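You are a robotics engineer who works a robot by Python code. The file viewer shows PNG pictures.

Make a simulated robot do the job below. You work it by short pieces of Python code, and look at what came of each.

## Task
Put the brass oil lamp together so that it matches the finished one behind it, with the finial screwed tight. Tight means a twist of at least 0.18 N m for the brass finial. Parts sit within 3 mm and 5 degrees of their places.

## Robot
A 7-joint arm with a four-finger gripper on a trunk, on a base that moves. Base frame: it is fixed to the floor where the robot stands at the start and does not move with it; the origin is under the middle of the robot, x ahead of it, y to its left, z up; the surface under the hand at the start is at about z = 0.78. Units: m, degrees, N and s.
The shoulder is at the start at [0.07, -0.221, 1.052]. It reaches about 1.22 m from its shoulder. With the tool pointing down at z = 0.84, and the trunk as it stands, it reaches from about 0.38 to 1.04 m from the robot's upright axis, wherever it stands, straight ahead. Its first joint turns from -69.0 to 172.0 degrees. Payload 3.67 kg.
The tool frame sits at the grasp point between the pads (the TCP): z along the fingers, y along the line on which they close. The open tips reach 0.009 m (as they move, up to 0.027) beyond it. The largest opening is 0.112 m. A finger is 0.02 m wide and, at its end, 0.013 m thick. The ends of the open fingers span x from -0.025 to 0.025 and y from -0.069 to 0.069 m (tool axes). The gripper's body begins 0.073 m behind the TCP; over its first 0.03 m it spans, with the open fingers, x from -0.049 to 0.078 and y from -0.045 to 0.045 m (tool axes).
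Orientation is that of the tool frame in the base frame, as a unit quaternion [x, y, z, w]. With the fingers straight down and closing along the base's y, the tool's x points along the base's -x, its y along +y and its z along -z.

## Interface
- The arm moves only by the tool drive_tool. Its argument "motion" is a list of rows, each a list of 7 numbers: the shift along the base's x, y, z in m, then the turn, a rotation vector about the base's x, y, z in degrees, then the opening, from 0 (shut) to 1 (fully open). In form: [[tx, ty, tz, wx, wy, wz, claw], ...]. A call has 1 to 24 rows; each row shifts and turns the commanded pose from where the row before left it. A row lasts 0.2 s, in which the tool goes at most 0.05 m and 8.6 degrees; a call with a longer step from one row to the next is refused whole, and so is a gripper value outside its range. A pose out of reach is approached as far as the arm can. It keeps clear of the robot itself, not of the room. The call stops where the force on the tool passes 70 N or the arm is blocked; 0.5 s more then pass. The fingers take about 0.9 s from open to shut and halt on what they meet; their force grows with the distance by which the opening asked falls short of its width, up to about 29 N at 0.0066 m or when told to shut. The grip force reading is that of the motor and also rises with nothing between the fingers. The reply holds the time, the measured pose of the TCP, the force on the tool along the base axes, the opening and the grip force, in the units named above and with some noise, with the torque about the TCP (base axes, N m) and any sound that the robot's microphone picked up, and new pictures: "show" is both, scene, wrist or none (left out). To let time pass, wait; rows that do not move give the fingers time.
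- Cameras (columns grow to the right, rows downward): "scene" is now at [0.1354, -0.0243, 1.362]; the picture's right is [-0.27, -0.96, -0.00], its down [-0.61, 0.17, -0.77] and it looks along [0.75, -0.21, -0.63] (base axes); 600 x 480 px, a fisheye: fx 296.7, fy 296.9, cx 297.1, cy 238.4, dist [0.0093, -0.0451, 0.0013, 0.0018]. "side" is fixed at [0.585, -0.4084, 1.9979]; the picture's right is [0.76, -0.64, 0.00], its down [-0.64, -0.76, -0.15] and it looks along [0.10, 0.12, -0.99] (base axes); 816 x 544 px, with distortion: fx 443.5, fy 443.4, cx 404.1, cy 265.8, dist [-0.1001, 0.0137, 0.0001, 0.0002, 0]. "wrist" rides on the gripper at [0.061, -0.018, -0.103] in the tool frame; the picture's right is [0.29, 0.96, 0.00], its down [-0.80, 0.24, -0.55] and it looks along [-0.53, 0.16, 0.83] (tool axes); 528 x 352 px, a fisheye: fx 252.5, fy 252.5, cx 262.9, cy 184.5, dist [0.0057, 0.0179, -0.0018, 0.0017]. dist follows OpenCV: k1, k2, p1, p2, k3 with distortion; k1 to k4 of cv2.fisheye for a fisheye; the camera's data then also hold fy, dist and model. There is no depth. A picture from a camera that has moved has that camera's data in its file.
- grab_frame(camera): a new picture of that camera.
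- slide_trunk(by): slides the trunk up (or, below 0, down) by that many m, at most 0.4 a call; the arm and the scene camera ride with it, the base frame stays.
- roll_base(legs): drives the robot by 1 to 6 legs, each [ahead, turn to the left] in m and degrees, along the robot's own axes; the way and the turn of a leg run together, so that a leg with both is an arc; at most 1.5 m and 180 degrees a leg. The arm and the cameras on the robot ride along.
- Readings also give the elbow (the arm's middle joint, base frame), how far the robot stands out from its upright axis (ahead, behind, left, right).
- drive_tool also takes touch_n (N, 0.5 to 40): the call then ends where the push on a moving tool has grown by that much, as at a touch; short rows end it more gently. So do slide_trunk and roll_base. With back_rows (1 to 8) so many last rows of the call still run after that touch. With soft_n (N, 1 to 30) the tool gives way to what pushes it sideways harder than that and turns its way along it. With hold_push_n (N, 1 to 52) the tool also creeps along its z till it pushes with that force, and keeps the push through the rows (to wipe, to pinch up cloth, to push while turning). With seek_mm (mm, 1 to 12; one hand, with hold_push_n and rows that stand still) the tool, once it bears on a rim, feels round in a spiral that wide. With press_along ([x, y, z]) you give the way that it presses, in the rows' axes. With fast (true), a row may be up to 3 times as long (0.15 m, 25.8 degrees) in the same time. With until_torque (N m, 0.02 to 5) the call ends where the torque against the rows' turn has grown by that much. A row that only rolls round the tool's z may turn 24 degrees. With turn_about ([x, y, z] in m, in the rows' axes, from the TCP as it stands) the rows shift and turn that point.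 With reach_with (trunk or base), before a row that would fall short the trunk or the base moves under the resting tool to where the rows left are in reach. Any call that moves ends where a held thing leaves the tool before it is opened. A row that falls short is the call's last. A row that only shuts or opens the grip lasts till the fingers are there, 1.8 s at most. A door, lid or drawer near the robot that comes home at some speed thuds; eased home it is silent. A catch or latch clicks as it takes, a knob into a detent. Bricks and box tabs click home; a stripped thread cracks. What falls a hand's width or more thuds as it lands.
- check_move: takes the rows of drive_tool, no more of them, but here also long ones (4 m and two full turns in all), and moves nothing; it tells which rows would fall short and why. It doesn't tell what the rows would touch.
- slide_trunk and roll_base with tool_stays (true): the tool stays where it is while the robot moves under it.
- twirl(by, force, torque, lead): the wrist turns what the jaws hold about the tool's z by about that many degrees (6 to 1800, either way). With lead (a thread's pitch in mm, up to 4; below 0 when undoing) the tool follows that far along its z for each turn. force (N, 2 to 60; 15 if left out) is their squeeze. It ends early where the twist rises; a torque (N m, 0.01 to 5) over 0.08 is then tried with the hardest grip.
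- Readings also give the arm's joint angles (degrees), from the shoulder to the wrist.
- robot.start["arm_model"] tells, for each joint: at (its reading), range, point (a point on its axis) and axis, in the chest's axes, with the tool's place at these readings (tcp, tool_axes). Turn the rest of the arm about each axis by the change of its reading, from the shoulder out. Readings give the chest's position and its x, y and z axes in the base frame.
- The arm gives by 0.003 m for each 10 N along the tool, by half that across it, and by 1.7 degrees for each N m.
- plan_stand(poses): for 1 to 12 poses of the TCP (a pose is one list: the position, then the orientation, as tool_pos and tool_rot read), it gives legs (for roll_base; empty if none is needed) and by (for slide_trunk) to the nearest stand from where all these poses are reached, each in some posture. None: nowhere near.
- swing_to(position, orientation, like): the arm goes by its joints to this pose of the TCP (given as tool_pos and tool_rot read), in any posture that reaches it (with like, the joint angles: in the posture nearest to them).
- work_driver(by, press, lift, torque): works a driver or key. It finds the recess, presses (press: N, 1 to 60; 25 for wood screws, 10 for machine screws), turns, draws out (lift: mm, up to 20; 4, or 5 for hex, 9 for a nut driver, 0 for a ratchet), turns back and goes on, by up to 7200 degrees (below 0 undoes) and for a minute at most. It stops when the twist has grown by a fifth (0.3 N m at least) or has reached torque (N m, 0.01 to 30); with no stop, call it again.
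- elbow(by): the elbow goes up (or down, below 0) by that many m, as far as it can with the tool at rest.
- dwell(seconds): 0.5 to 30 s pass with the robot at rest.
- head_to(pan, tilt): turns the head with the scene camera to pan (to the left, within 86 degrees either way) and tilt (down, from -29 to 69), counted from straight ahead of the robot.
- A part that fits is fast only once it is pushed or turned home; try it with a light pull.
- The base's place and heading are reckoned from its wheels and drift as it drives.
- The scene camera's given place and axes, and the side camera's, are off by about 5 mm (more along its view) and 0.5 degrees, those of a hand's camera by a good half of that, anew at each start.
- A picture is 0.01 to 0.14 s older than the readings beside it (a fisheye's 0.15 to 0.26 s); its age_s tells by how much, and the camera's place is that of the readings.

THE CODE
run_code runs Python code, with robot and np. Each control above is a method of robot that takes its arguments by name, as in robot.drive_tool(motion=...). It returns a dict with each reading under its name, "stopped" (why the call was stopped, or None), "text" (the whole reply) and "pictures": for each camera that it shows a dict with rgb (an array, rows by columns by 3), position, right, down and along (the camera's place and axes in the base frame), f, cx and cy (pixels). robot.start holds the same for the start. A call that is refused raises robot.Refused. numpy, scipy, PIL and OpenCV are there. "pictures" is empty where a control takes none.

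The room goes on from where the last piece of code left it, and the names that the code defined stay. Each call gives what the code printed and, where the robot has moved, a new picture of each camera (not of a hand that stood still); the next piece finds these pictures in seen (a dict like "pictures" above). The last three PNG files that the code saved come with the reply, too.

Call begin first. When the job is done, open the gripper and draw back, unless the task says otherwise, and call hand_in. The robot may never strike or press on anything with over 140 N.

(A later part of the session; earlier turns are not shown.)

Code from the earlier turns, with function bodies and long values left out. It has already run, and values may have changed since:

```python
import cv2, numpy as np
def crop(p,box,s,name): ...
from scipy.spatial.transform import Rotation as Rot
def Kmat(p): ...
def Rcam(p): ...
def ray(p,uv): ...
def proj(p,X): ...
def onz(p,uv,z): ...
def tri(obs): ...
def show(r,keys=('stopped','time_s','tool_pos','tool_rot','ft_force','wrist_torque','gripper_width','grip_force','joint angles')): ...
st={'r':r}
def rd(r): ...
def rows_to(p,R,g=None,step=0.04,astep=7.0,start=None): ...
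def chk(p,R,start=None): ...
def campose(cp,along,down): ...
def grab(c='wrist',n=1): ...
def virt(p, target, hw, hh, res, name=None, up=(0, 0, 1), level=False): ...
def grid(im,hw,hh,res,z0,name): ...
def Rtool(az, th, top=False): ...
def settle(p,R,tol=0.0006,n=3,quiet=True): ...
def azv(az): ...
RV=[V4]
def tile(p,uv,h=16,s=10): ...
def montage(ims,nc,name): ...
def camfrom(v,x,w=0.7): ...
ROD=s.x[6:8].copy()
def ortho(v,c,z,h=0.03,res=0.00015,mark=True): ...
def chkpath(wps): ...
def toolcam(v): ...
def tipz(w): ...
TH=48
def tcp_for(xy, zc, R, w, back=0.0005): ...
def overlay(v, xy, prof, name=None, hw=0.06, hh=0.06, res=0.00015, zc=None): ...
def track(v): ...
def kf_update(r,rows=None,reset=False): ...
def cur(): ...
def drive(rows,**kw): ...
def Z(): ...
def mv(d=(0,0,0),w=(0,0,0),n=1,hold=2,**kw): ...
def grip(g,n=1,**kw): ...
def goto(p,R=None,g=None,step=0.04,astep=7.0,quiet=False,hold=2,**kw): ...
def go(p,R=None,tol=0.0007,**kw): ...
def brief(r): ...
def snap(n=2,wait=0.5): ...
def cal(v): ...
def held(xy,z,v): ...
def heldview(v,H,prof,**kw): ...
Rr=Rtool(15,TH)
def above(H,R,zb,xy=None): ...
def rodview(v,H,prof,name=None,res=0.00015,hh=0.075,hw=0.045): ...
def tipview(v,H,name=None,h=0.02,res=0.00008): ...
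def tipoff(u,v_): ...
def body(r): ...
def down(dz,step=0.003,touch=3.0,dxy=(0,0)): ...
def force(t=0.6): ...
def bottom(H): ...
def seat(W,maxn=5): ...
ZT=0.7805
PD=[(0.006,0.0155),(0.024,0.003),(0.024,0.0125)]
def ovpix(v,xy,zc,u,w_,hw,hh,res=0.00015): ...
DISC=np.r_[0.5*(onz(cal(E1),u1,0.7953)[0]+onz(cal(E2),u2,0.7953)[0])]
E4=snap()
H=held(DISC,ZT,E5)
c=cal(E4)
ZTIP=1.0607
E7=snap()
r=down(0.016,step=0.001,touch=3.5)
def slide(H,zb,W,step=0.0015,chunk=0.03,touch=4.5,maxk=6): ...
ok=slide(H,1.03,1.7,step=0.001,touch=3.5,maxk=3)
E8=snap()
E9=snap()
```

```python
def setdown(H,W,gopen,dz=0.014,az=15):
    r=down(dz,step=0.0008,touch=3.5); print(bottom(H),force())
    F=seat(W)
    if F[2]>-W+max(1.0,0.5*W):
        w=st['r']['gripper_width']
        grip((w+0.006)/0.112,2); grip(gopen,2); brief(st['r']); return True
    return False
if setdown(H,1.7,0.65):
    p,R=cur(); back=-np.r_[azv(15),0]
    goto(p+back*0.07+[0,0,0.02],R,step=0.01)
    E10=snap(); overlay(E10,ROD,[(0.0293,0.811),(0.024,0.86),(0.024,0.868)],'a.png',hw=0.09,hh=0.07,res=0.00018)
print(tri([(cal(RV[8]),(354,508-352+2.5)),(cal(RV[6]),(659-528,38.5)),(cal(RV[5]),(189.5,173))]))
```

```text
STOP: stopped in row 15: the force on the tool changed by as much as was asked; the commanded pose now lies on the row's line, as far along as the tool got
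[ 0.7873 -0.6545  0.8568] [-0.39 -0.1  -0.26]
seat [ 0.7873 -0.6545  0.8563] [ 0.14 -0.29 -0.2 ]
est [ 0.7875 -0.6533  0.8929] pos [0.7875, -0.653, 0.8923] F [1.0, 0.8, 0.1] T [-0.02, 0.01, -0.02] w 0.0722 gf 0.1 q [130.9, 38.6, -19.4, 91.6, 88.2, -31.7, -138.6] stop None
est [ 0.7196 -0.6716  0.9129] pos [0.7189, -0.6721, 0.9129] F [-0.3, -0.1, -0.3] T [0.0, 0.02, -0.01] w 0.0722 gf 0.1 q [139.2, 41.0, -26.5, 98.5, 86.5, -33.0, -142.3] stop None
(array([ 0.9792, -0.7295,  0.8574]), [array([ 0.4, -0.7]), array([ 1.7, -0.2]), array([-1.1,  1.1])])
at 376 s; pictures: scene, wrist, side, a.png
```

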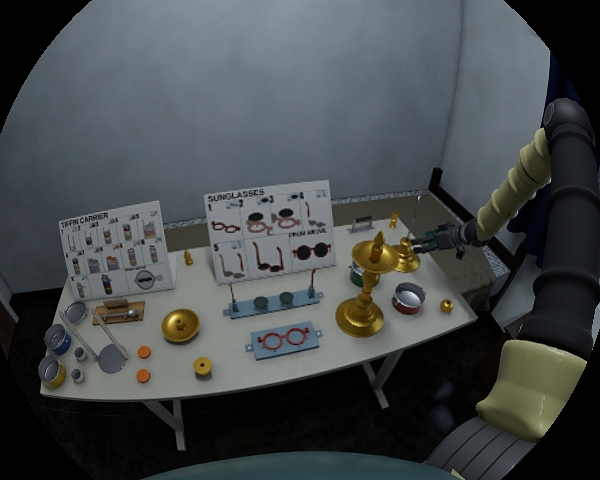

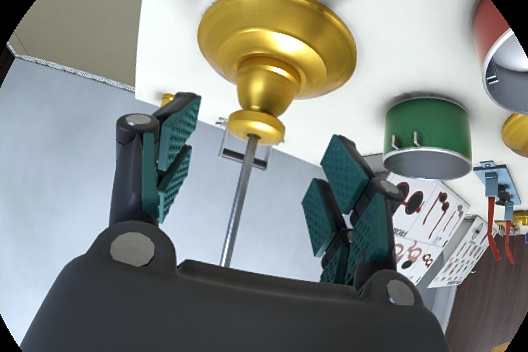

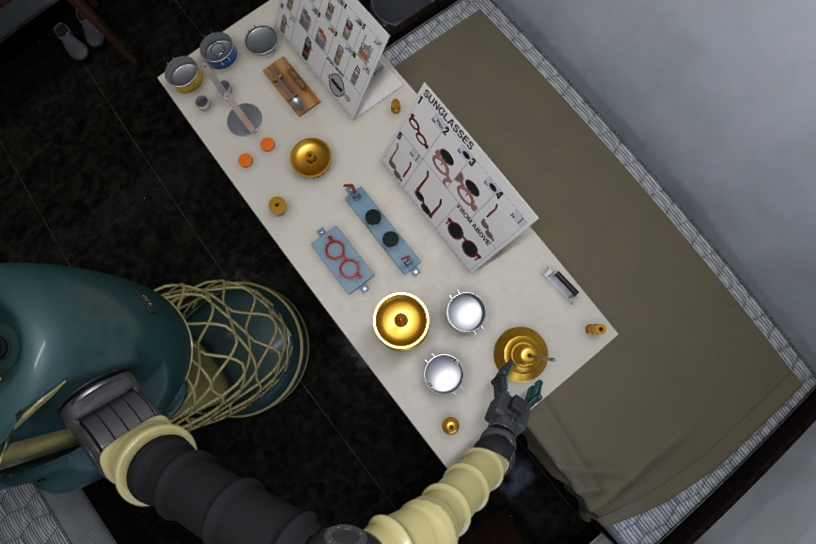

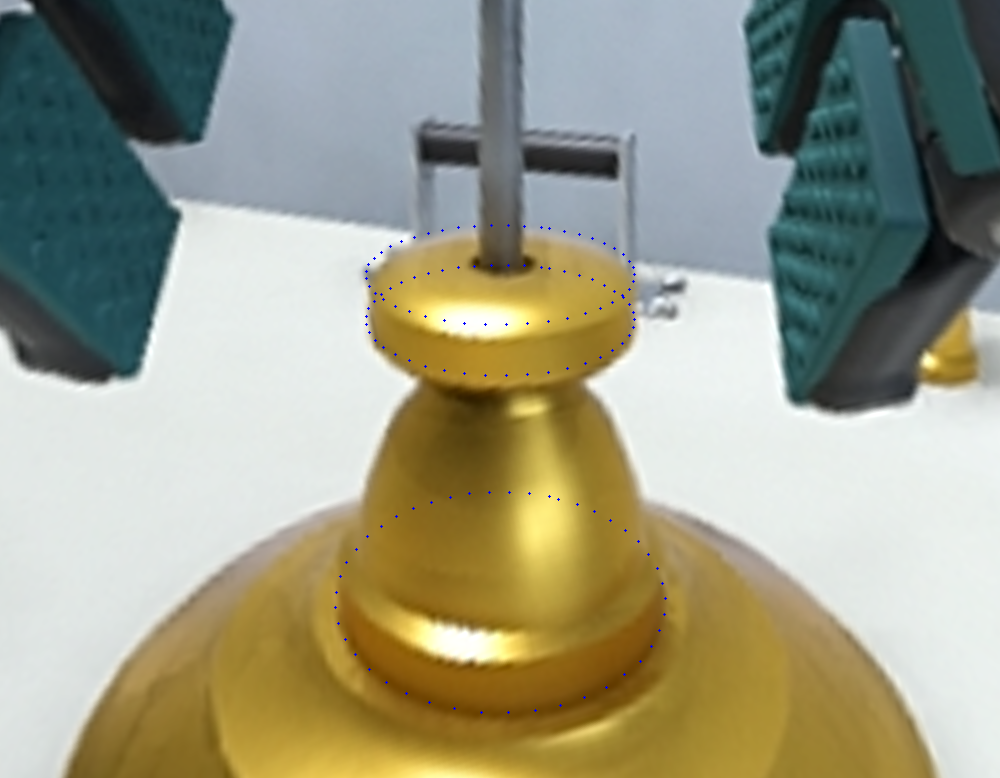

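```python
AM=robot.start['arm_model']
def fk(r):
    q=np.radians(np.array(r['joint angles'])-AM['at']); pts=np.array(AM['point']+[AM['tcp']],float); ax=np.array(AM['axis'],float)
    for i in range(7):
        Rj=Rot.from_rotvec(ax[i]/np.linalg.norm(ax[i])*q[i]); pts[i+1:]=pts[i]+Rj.apply(pts[i+1:]-pts[i])
        if i<6: ax[i+1:]=Rj.apply(ax[i+1:])
    return np.array(r['chest position'])+pts@np.array(r['chest axes'])
def clear(r=None):
    r=r or st['r']; P_=fk(r); t=np.linspace(0,1,40)[:,None]
    fore=P_[5]+(P_[4]-P_[5])*t*1.4; up=P_[1]+(P_[3]-P_[1])*t; hand=P_[5]+(P_[7]-P_[5])*t*0.6
    rod=np.c_[np.tile(ROD,(30,1)),np.linspace(0.8,1.061,30)]; lamp=np.c_[np.tile([0.6,-0.38],(30,1)),np.linspace(0.8,1.113,30)]
    d=lambda a,b: np.linalg.norm(a[:,None]-b[None],axis=2).min().round(3)
    print('clear: fore-rod',d(fore,rod),'hand-rod',d(hand,rod),'fore-lamp',d(fore,lamp),'upper-lamp',d(up,lamp),'elbow',r['elbow'],'chest',r['chest position'])
print(fk(st['r']),st['r']['tool_pos'],st['r']['elbow']); clear()
COL=np.array([0.979,-0.7295,0.855])
Rg=Rtool(20,TH); pg=tcp_for(COL,ZT+0.02,Rg,0.028); print(pg)
print(chkpath([([0.72,-0.72,1.15],Rg),([0.93,-0.76,1.12],Rg),(pg+[0,0,0.12],Rg),(pg,Rg)]))
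```

```text
[[ 0.0704 -0.1372  1.2041]
 [ 0.0704 -0.2225  1.204 ]
 [ 0.1473 -0.3249  1.293 ]
 [ 0.3445 -0.5761  1.4714]
 [ 0.4277 -0.6378  1.3522]
 [ 0.5608 -0.7147  1.0643]
 [ 0.6002 -0.7041  1.0274]
 [ 0.7194 -0.6719  0.9156]] [0.7187, -0.6722, 0.9131] [0.3457, -0.5722, 1.4718]
clear: fore-rod 0.236 hand-rod 0.138 fore-lamp 0.324 upper-lamp 0.446 elbow [0.3457, -0.5722, 1.4718] chest [0.0007, -0.0014, 1.204]
[ 0.977  -0.7302  0.8365]
(8, 'every row is in reach')
at 376 s; pictures: scene, wrist, side
```

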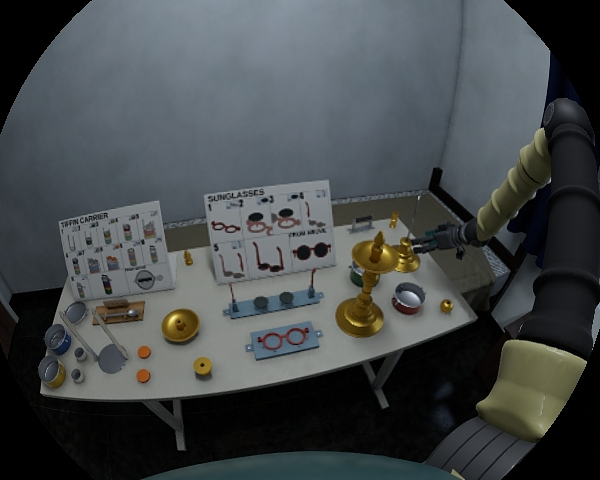

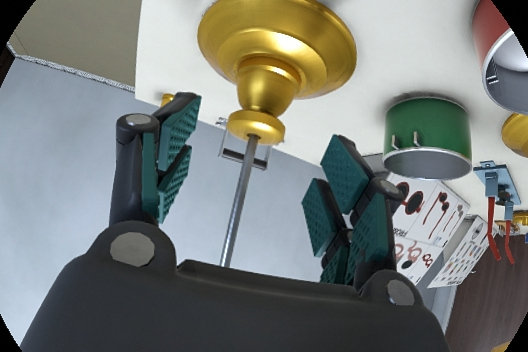

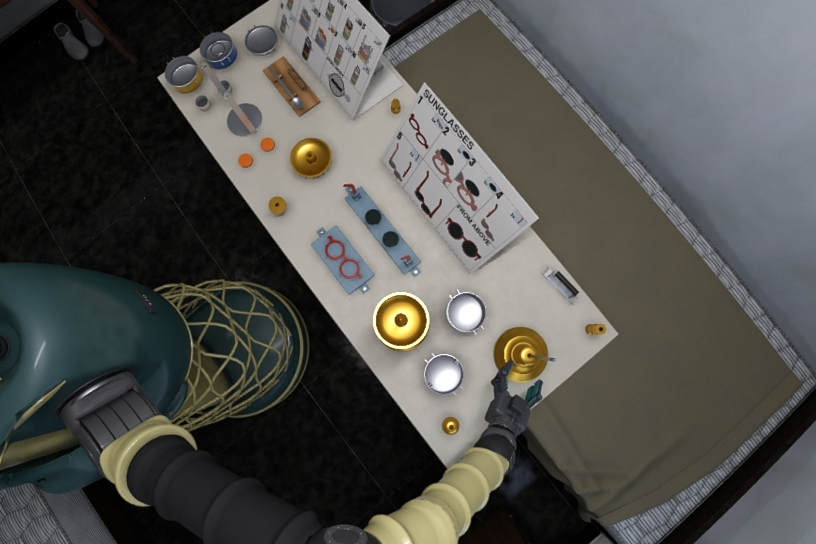

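```python
goto([0.70,-0.72,1.15],Rg,g=0.5,step=0.025); clear()
goto([0.93,-0.76,1.13],Rg,step=0.02); clear()
goto(pg+[0,0,0.18],Rg,step=0.02); clear()
go(pg+[0,0,0.11],Rg,step=0.015); clear(); G1=snap()
PC=[(0.006,0.072),(0.014,0.072),(0.014,0.036),(0.014,0)]
overlay(G1,COL,[(a,ZT+b) for a,b in PC],'a.png',hw=0.05,hh=0.07);
```

```text
est [ 0.699  -0.7198  1.1493] pos [0.6979, -0.7196, 1.1484] F [0.5, -0.5, 0.2] T [-0.01, 0.0, 0.0] w 0.0557 gf 0.0 q [152.3, 26.7, -43.7, 94.5, 67.3, -51.2, -116.0] stop None
clear: fore-rod 0.362 hand-rod 0.23 fore-lamp 0.432 upper-lamp 0.502 elbow [0.3025, -0.4787, 1.5913] chest [0.0005, -0.0009, 1.2035]
est [ 0.9296 -0.7592  1.1303] pos [0.9293, -0.7584, 1.1305] F [0.2, 0.1, -0.6] T [-0.01, -0.03, -0.01] w 0.0557 gf 0.0 q [125.0, 29.1, -32.1, 54.4, 66.4, -57.1, -92.7] stop None
clear: fore-rod 0.27 hand-rod 0.198 fore-lamp 0.367 upper-lamp 0.359 elbow [0.4539, -0.4896, 1.4348] chest [0.001, -0.0007, 1.2044]
est [ 0.9774 -0.7303  1.0166] pos [0.978, -0.7305, 1.0168] F [0.0, -0.3, 0.4] T [0.0, 0.01, 0.01] w 0.0557 gf 0.1 q [113.7, 29.1, -26.2, 49.0, 71.2, -52.9, -95.0] stop None
clear: fore-rod 0.163 hand-rod 0.152 fore-lamp 0.285 upper-lamp 0.282 elbow [0.4901, -0.4881, 1.3533] chest [-0.0002, -0.0005, 1.2026]
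est [ 0.9768 -0.7303  0.9465] pos [0.9764, -0.7304, 0.9465] F [-0.3, 0.4, 0.3] T [-0.02, 0.03, -0.01] w 0.0557 gf 0.0 q [108.2, 30.3, -23.2, 47.3, 74.0, -51.2, -98.5] stop None
clear: fore-rod 0.116 hand-rod 0.138 fore-lamp 0.252 upper-lamp 0.248 elbow [0.5019, -0.4938, 1.3069] chest [0.0004, -0.0008, 1.2019]
at 386 s; pictures: scene, wrist, side, a.png
```

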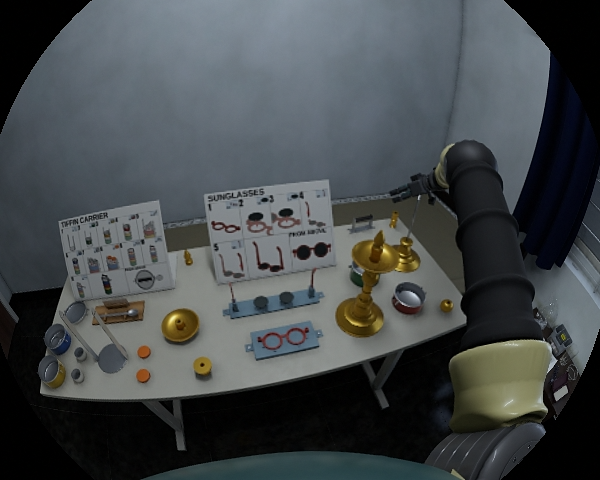

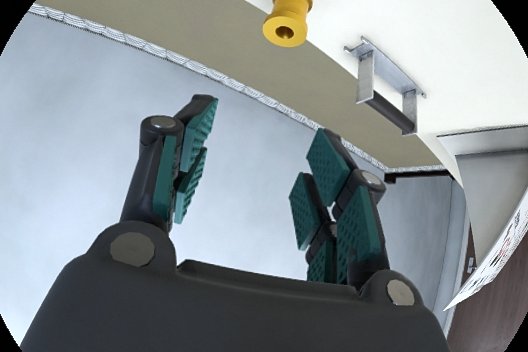

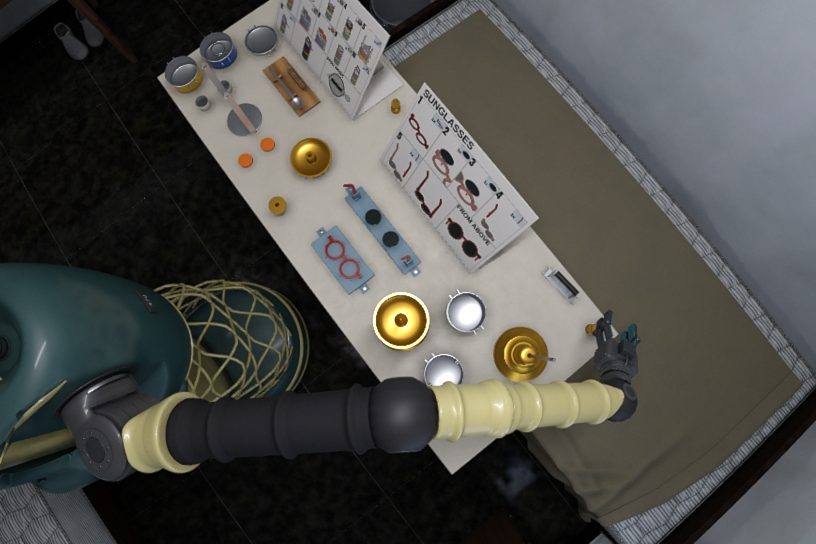

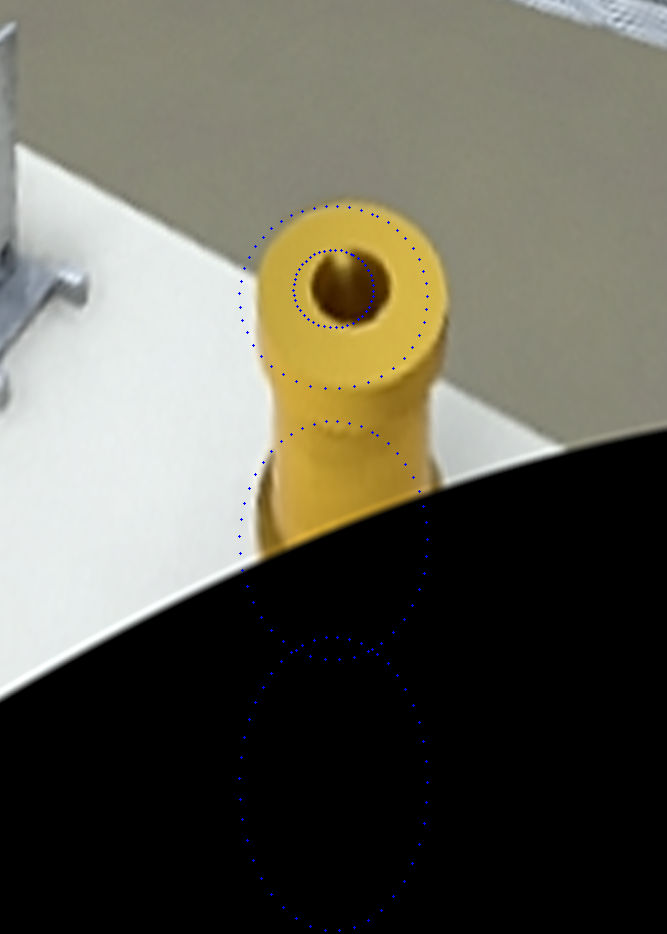

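```python
u1=ovpix(G1,COL,ZT+0.045,351,286,0.05,0.07)
COL=onz(cal(G1),u1,0.8525)[0]; print(COL)
pg=tcp_for(COL,ZT+0.02,Rg,0.028)
r=rd(robot.elbow(by=-0.02)); kf_update(r,None); clear()
go(pg+[0,0,0.07],Rg,step=0.01); clear(); G2=snap()
go(pg+[0,0,0.04],Rg,step=0.01); clear(); G3=snap()
montage([overlay(v,COL,[(a,ZT+b) for a,b in PC],hw=0.04,hh=0.07) for v in (G2,G3)],2,'a.png')
```

```text
[ 0.9803 -0.7318  0.8525]
clear: fore-rod 0.108 hand-rod 0.138 fore-lamp 0.218 upper-lamp 0.214 elbow [0.5208, -0.4642, 1.2925] chest [-0.0002, -0.001, 1.2022]
est [ 0.978  -0.7327  0.9067] pos [0.977, -0.7331, 0.9073] F [0.8, 0.1, -0.4] T [-0.03, 0.03, -0.03] w 0.0557 gf 0.2 q [101.5, 26.5, -32.9, 44.7, 88.0, -55.7, -100.5] stop None
clear: fore-rod 0.085 hand-rod 0.138 fore-lamp 0.198 upper-lamp 0.192 elbow [0.5228, -0.4684, 1.2636] chest [-0.0005, -0.0008, 1.2023]
est [ 0.9782 -0.7322  0.8766] pos [0.9778, -0.731, 0.8771] F [0.2, -0.6, 0.3] T [0.02, 0.0, 0.04] w 0.0557 gf 0.2 q [98.7, 27.4, -30.8, 42.6, 88.4, -55.2, -100.8] stop None
clear: fore-rod 0.072 hand-rod 0.139 fore-lamp 0.184 upper-lamp 0.178 elbow [0.5227, -0.4788, 1.2377] chest [-0.0004, -0.0008, 1.2023]
at 391 s; pictures: scene, wrist, side, a.png
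```

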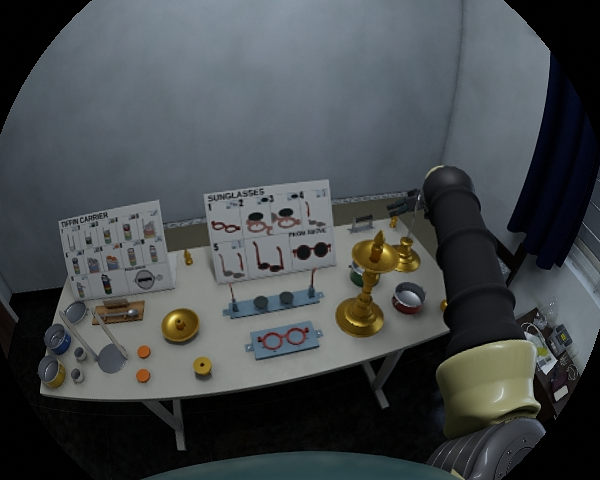

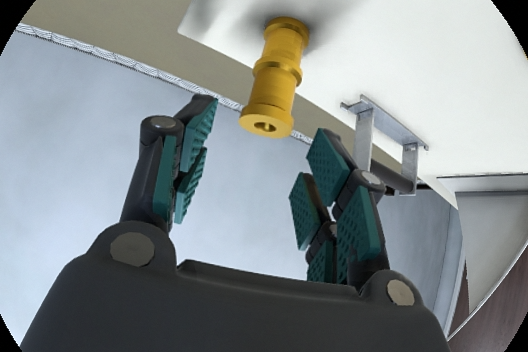

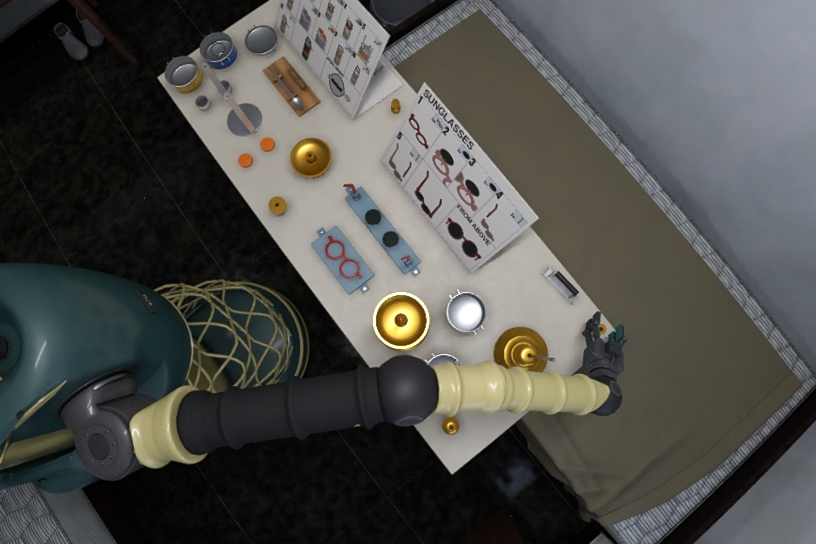

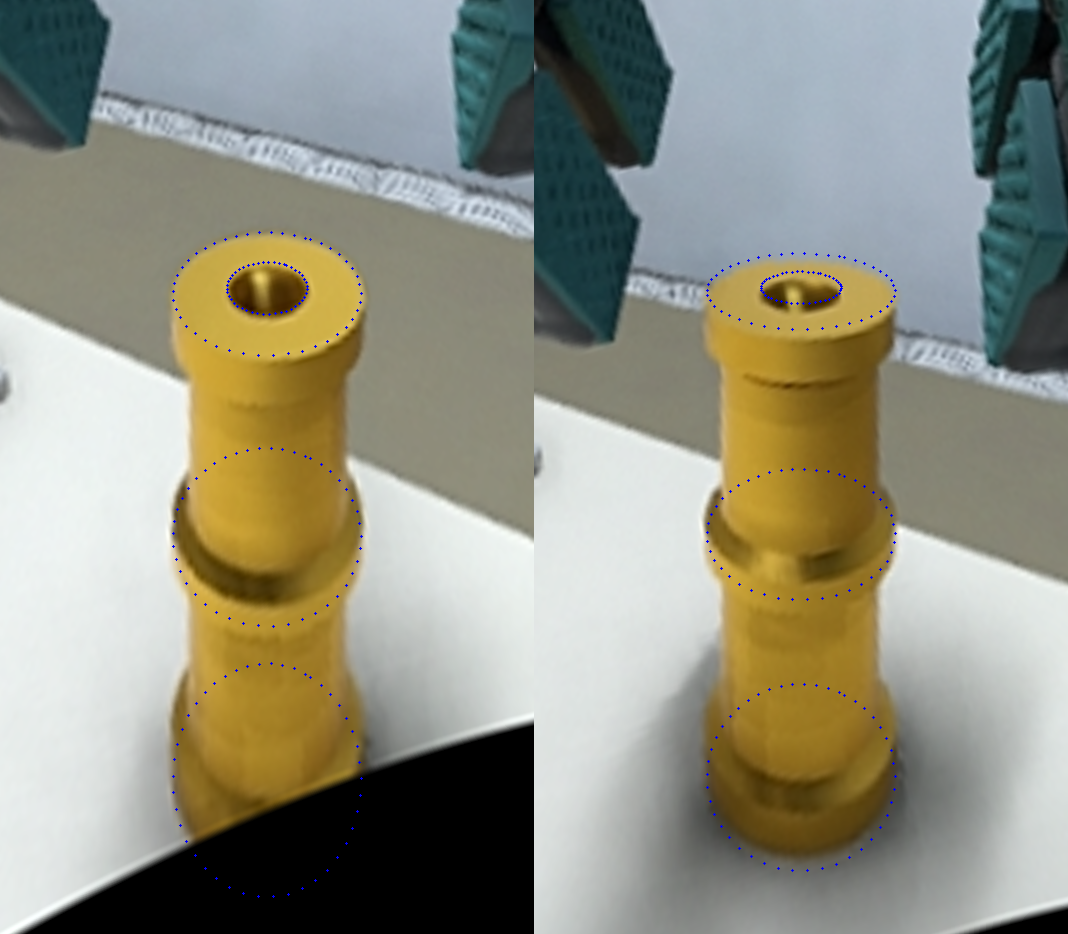

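```python
r=rd(robot.elbow(by=0.03)); kf_update(r,None); clear(); brief(r)
Rg=Rtool(27,TH); pg=tcp_for(COL,ZT+0.02,Rg,0.028)
print(chkpath([(pg+[0,0,0.04],Rg),(pg,Rg)]))
```

```text
clear: fore-rod 0.085 hand-rod 0.14 fore-lamp 0.224 upper-lamp 0.215 elbow [0.5006, -0.5117, 1.2532] chest [0.0001, -0.0017, 1.1992]
est [ 0.9781 -0.732   0.8767] pos [0.9773, -0.7312, 0.8769] F [-0.1, -0.4, -0.3] T [0.0, 0.0, 0.02] w 0.0557 gf 0.0 q [101.6, 32.5, -17.2, 42.9, 72.8, -49.1, -99.7] stop None
(2, 'every row is in reach')
at 392 s; pictures: scene, wrist, side
```

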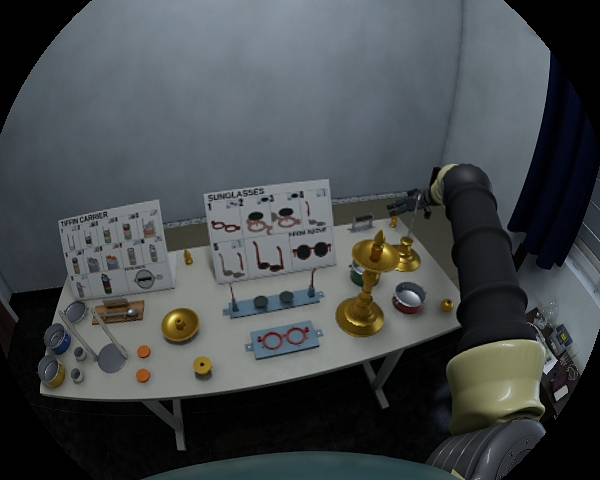

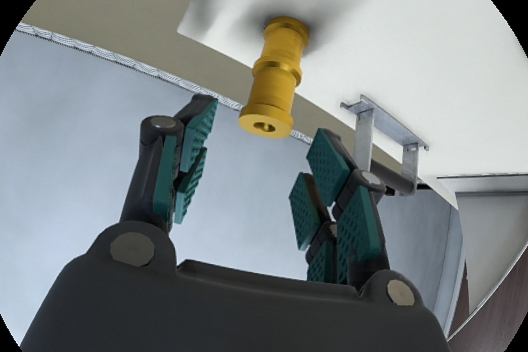

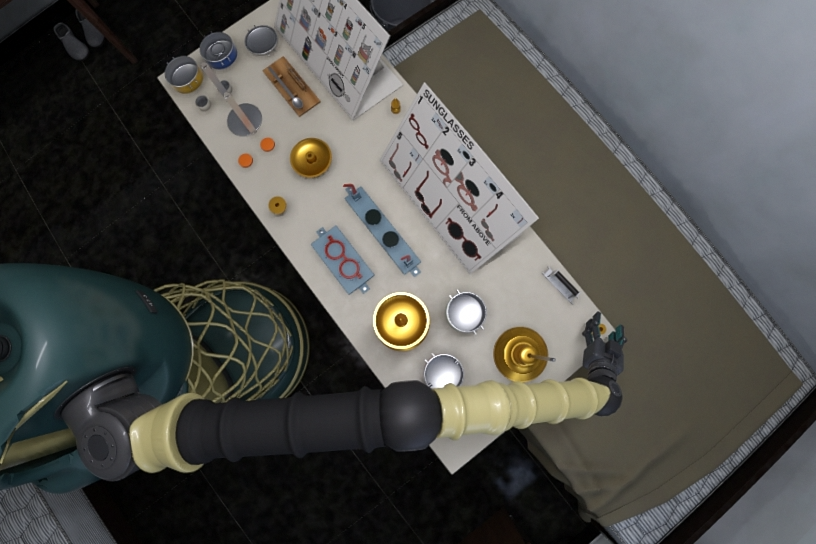

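```python
Rg=Rtool(25,TH); pg=tcp_for(COL,ZT+0.02,Rg,0.028)
go(pg+[0,0,0.04],Rg,step=0.005,astep=1.5); clear()
go(pg+[0,0,0.02],Rg,step=0.005); clear()
go(pg,Rg,step=0.005); clear(); G4=snap()
grip(0.34,2); G5=snap()
montage([overlay(v,COL,[(a,ZT+b) for a,b in PC],hw=0.04,hh=0.07) for v in (G4,G5)],2,'a.png')
```

```text
est [ 0.9786 -0.7324  0.8767] pos [0.9797, -0.7309, 0.8776] F [-0.2, -0.8, 0.2] T [0.0, 0.0, 0.04] w 0.0557 gf 0.0 q [98.6, 33.4, -16.7, 37.2, 70.9, -54.6, -99.9] stop None
clear: fore-rod 0.091 hand-rod 0.153 fore-lamp 0.217 upper-lamp 0.206 elbow [0.4996, -0.5162, 1.2272] chest [0.0005, -0.0004, 1.2006]
est [ 0.9785 -0.7327  0.8565] pos [0.9791, -0.733, 0.8568] F [0.1, 0.1, -0.2] T [0.01, 0.01, 0.0] w 0.0557 gf 0.1 q [96.0, 33.8, -15.5, 35.1, 71.2, -54.5, -99.9] stop None
clear: fore-rod 0.088 hand-rod 0.154 fore-lamp 0.207 upper-lamp 0.198 elbow [0.4986, -0.5196, 1.2112] chest [0.0005, -0.0005, 1.2006]
est [ 0.9783 -0.7327  0.8363] pos [0.9778, -0.7325, 0.8354] F [0.5, 0.2, 0.4] T [0.01, 0.0, 0.03] w 0.0557 gf 0.0 q [93.2, 33.9, -14.5, 32.5, 71.2, -54.7, -98.9] stop None
clear: fore-rod 0.085 hand-rod 0.154 fore-lamp 0.196 upper-lamp 0.189 elbow [0.4979, -0.5152, 1.1887] chest [0.0004, -0.0005, 1.2006]
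at 399 s; pictures: scene, wrist, side, a.png
```

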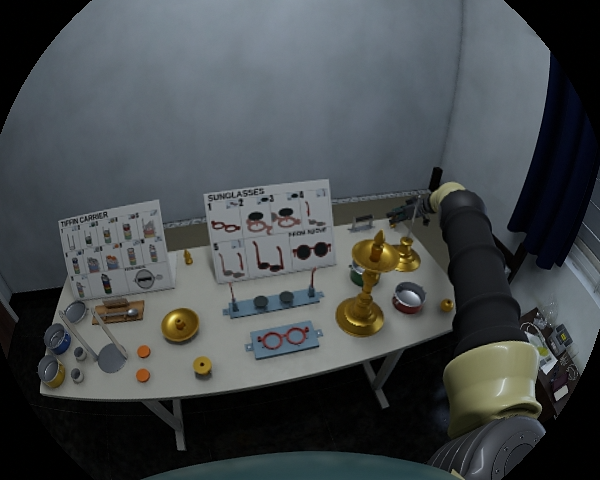

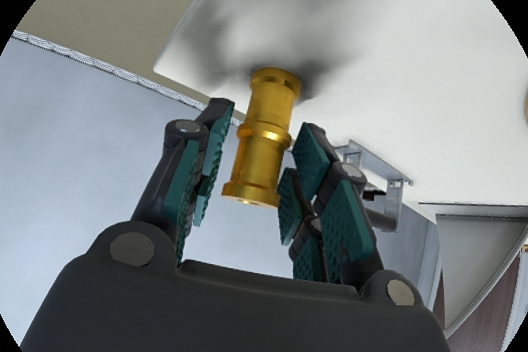

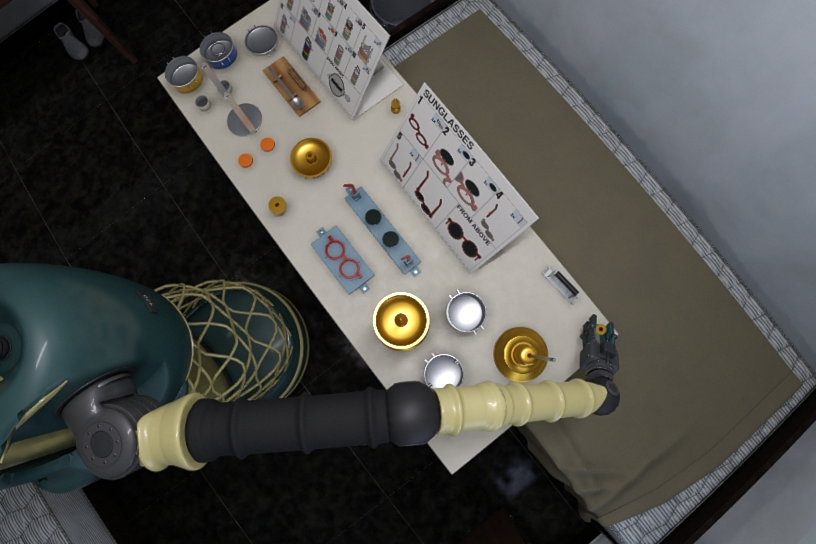

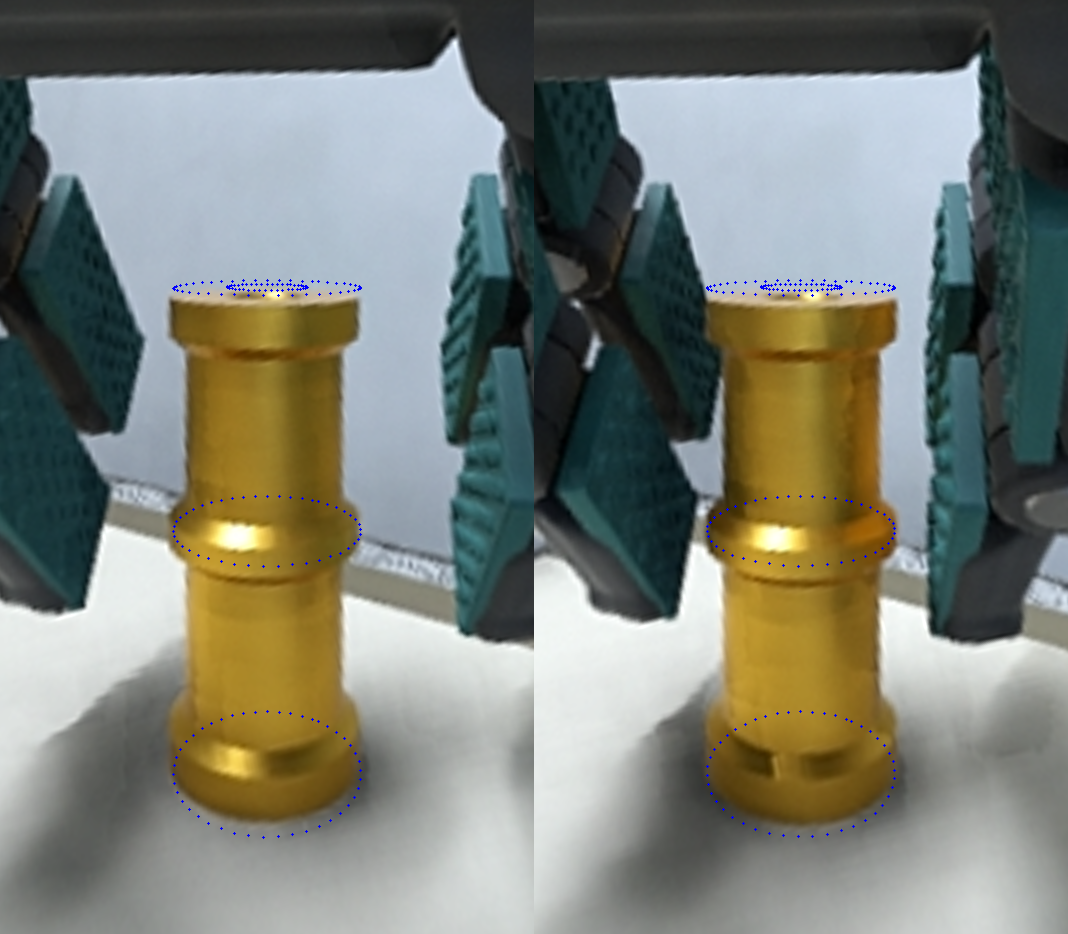

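```python
zc=ZT+0.045
obs=[(cal(G1),u1),(cal(G2),ovpix(G2,COL,zc,267,289,0.04,0.07)),(cal(G3),ovpix(G3,COL,zc,267.5,292.5,0.04,0.07)),(cal(G4),ovpix(G4,COL,zc,265,296,0.04,0.07))]
X,e=tri(obs); print(X,e)
grip(0.28,2); r=grip(0.1,3); brief(r)
G6=snap(); COL=X; H=held(COL,X[2]-0.070,G6); print(H)
PC=[(0.006,0.070),(0.0142,0.070),(0.0142,0.035),(0.0142,0)]
mv((0,0,0.01),n=5); mv((0,0,0.04),n=5); G7=snap(); brief(st['r']); print(force(1.5)); clear()
montage([heldview(v,H,PC,hw=0.04,hh=0.06) for v in (G6,G7)],2,'a.png')
```

```text
[ 0.9817 -0.7311  0.851 ] [array([0.1, 0. ]), array([ 0.2, -0.1]), array([0.3, 0.1]), array([-0.7, -0. ])]
est [ 0.9784 -0.7326  0.836 ] pos [0.979, -0.7328, 0.8356] F [1.2, 0.2, 0.1] T [0.0, -0.01, 0.04] w 0.0267 gf 29.2 q [93.4, 33.9, -14.4, 33.0, 71.3, -54.3, -98.9] stop None
{'p': array([ 0.0386, -0.0003,  0.0393]), 'ax': array([-0.7429,  0.0062, -0.6694])}
est [ 0.9785 -0.7328  0.8862] pos [0.9786, -0.7334, 0.8873] F [0.2, 0.0, -2.4] T [0.03, 0.0, 0.01] w 0.0267 gf 29.0 q [99.8, 33.7, -16.0, 37.7, 68.6, -54.3, -98.2] stop None
[ 0.14  0.   -2.52]
clear: fore-rod 0.095 hand-rod 0.155 fore-lamp 0.224 upper-lamp 0.213 elbow [0.4969, -0.518, 1.236] chest [0.0016, -0.0017, 1.1995]
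at 407 s; pictures: scene, wrist, side, a.png
```

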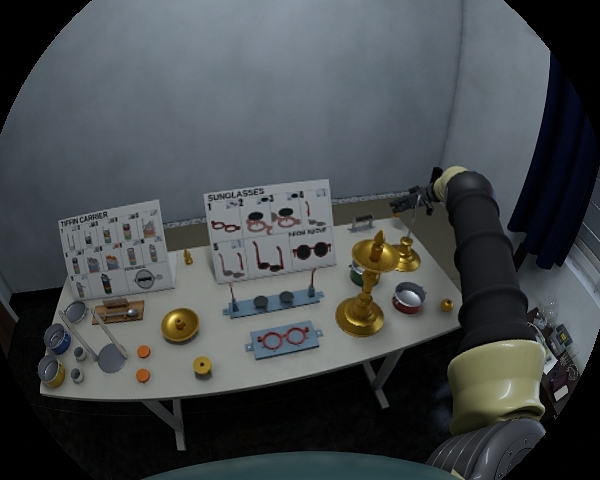

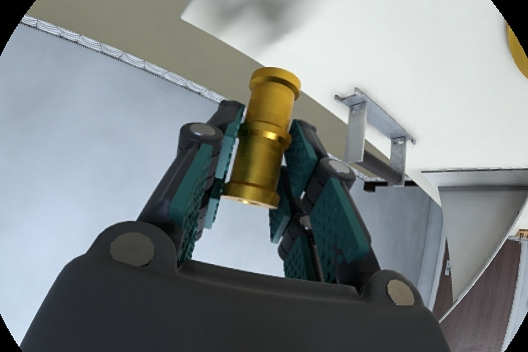

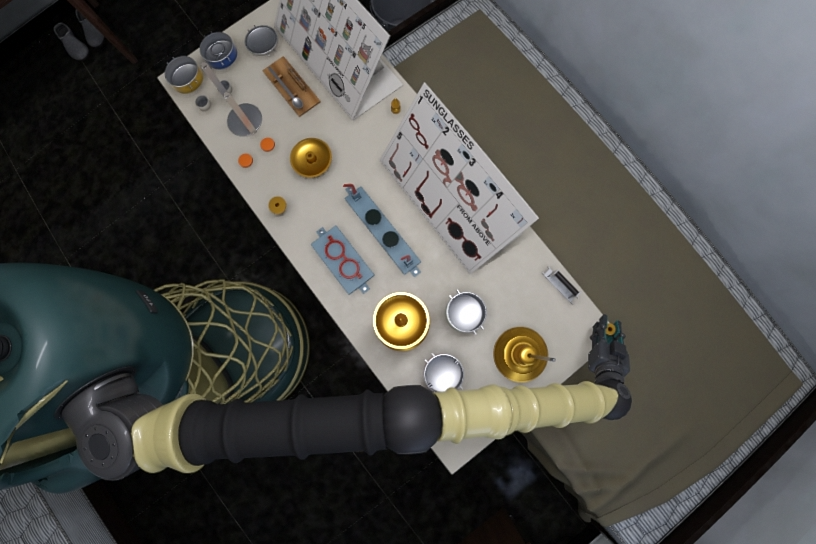

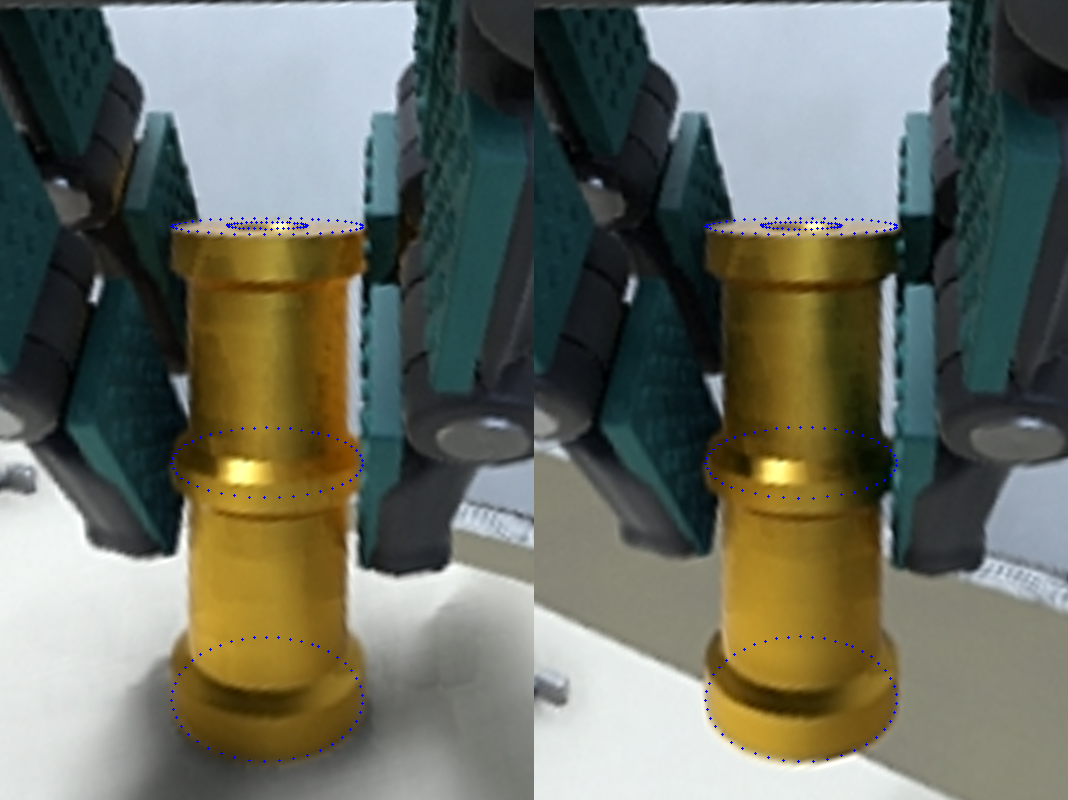

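```python
goto([0.97,-0.74,1.02],Rg,step=0.02); clear()
goto([0.93,-0.73,1.18],Rtool(20,TH),step=0.02); clear()
go(above(H,Rr,ZTIP+0.05),Rr,step=0.015); clear()
go(above(H,Rr,ZTIP+0.018,ROD+[-0.0003,-0.0003]),Rr,step=0.005)
G8=snap(); tipview(G8,H,'b.png'); rodview(G8,H,PC,'a.png',hh=0.09)
```

```text
est [ 0.9701 -0.7405  1.0196] pos [0.9702, -0.7416, 1.0186] F [-0.2, -0.2, -3.4] T [0.0, 0.05, -0.02] w 0.0267 gf 27.9 q [112.8, 32.2, -22.8, 44.5, 64.9, -57.1, -95.2] stop None
clear: fore-rod 0.179 hand-rod 0.166 fore-lamp 0.293 upper-lamp 0.281 elbow [0.4809, -0.5083, 1.3383] chest [0.0019, -0.0019, 1.2]
est [ 0.9303 -0.7305  1.181 ] pos [0.9307, -0.7311, 1.1823] F [-0.3, -0.2, -2.0] T [0.01, -0.01, -0.02] w 0.0267 gf 28.6 q [130.4, 27.3, -31.1, 57.4, 61.9, -56.2, -89.9] stop None
clear: fore-rod 0.302 hand-rod 0.222 fore-lamp 0.394 upper-lamp 0.39 elbow [0.438, -0.4785, 1.4753] chest [0.0014, -0.0013, 1.2039]
est [ 0.7853 -0.6527  1.1657] pos [0.7853, -0.6528, 1.1658] F [-0.2, -0.2, -1.7] T [0.0, 0.02, 0.0] w 0.0267 gf 29.0 q [150.5, 22.7, -34.3, 93.6, 68.4, -41.1, -106.6] stop None
clear: fore-rod 0.305 hand-rod 0.179 fore-lamp 0.373 upper-lamp 0.495 elbow [0.3277, -0.4402, 1.5977] chest [0.001, -0.0006, 1.2027]
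est [ 0.7851 -0.6527  1.1337] pos [0.7853, -0.6522, 1.1337] F [-0.8, -0.6, -2.1] T [0.02, 0.04, -0.03] w 0.0267 gf 28.8 q [149.7, 25.7, -32.1, 94.6, 69.9, -38.1, -110.8] stop None
held bottom [ 0.7888 -0.6518  1.0785] axis [-0.0076  0.0056  1.    ] rod [ 0.7887 -0.652 ]
at 417 s; pictures: scene, wrist, side, b.png, a.png
```

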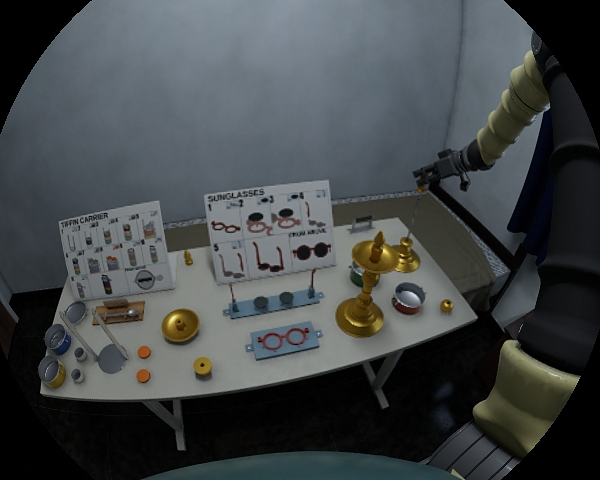

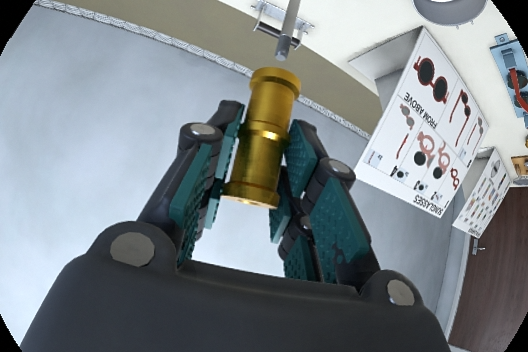

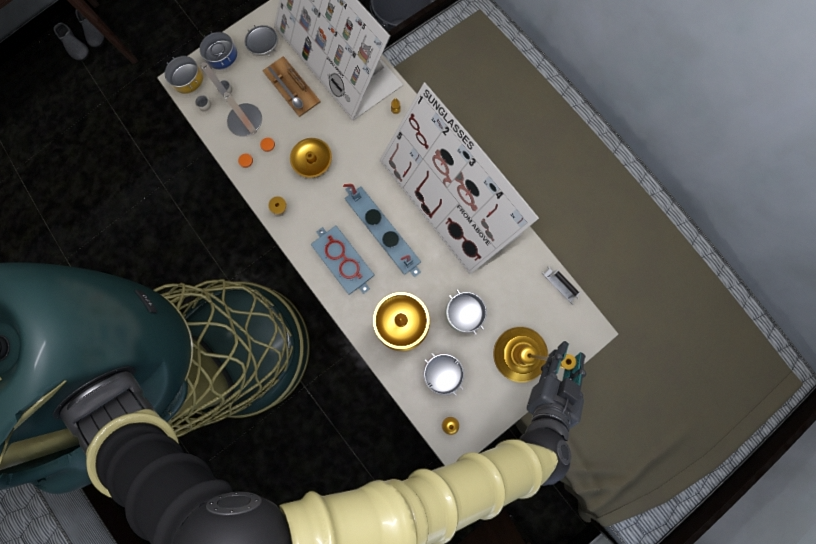

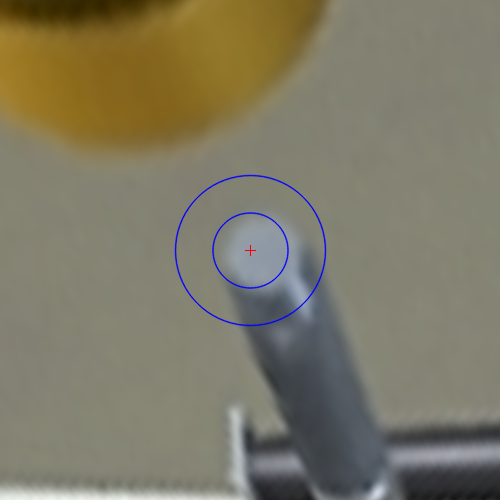

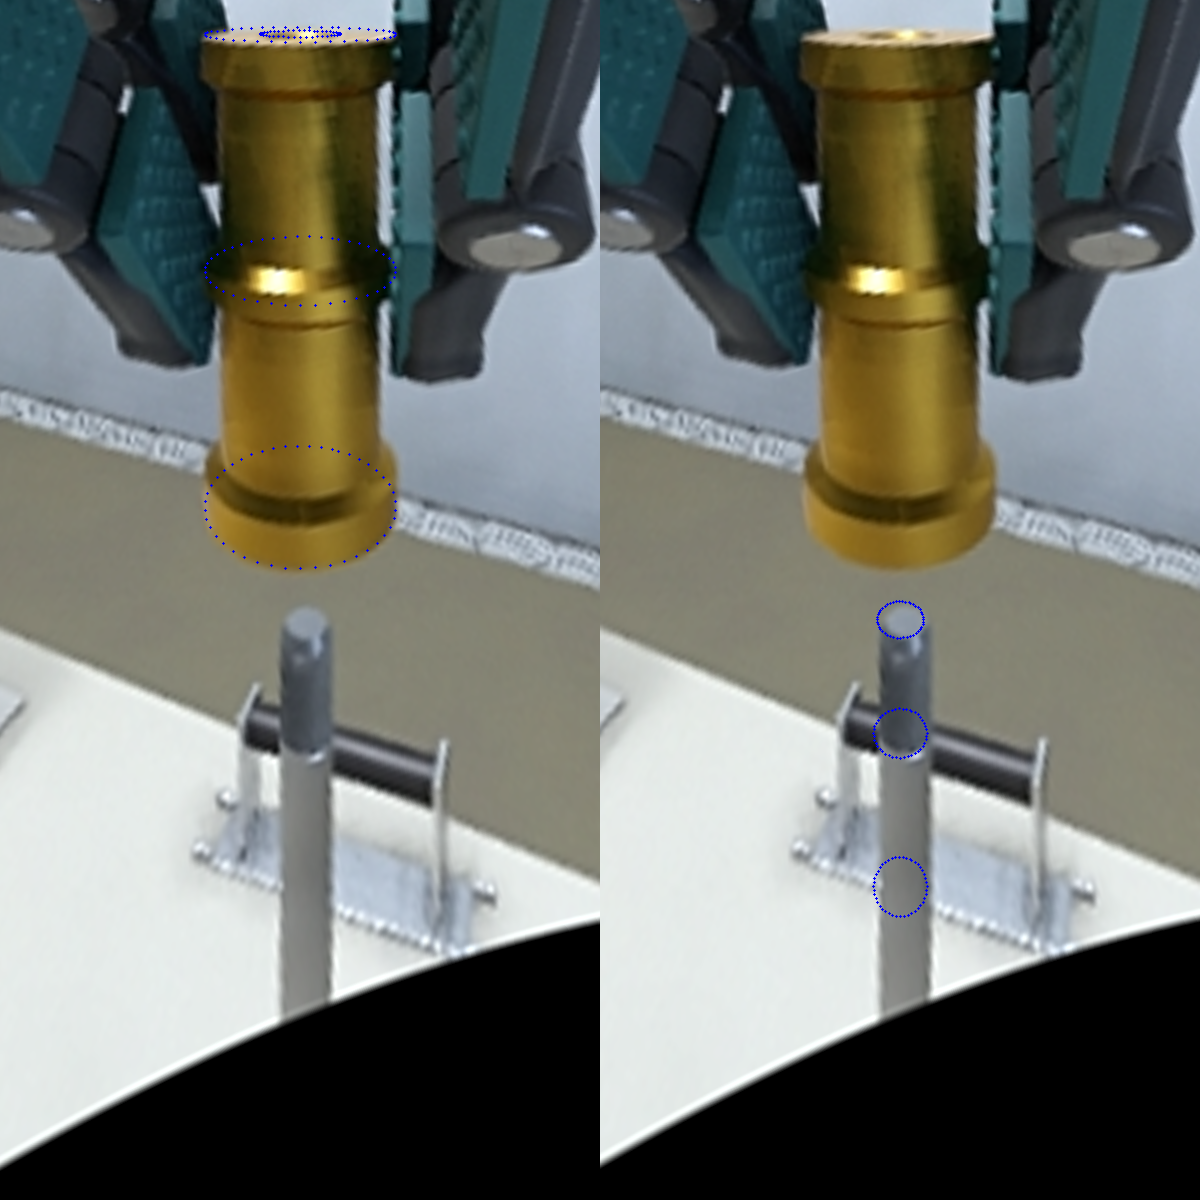

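```python
p,R=cur(); b=bottom(H); dR=Rot.from_rotvec([0.005,0.0065,0]); R2=dR*R
goto(b+[-0.0002,-0.0008,-0.008]-R2.apply(H['p']),R2,step=0.003)
ok=slide(H,1.045,2.5,step=0.001,touch=3.5,maxk=3,chunk=0.013)
if ok: ok=slide(H,0.975,2.5,step=0.001,touch=4,maxk=4,chunk=0.02)
G9=snap(); rodview(G9,H,PC,'a.png',hh=0.11,res=0.0002)
```

```text
est [ 0.7852 -0.6535  1.1254] pos [0.785, -0.6529, 1.1245] F [-0.6, 0.3, -2.2] T [-0.02, 0.03, 0.0] w 0.0267 gf 29.1 q [148.6, 25.5, -32.3, 94.3, 70.5, -38.6, -110.9] stop None
  b [ 0.7881 -0.6526  1.0577] F [-0.11 -0.11 -2.08] lean -0.0003 w 0.0267
  b [ 0.7879 -0.6525  1.045 ] F [-0.17 -0.25 -2.17] lean -0.0003 w 0.0267
  b [ 0.7877 -0.6526  1.0251] F [-0.68 -0.84 -2.72] lean -0.0021 w 0.0267
  shifted [-0.0005 -0.0006] [-2.25  0.21 -1.69]
STOP: stopped in row 5: the force on the tool changed by as much as was asked; the commanded pose now lies on the row's line, as far along as the tool got
  b [ 0.7874 -0.6524  1.0204] F [-2.14 -0.03 -2.98] lean -0.002 w 0.0267
  shifted [-0.0008 -0.    ] [-0.4  -0.72 -2.04]
  b [ 0.7869 -0.6521  1.0005] F [ 0.23 -0.01 -2.24] lean -0.002 w 0.0267
  b [ 0.7869 -0.6521  0.9805] F [-0.05  0.3  -2.38] lean -0.001 w 0.0267
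  b [ 0.7867 -0.6521  0.975 ] F [-0.24  0.52 -2.17] lean -0.001 w 0.0267
held bottom [ 0.7873 -0.6521  0.9747] axis [-0.0011  0.0011  1.    ] rod [ 0.7887 -0.652 ]
at 448 s; pictures: scene, wrist, side, a.png
```

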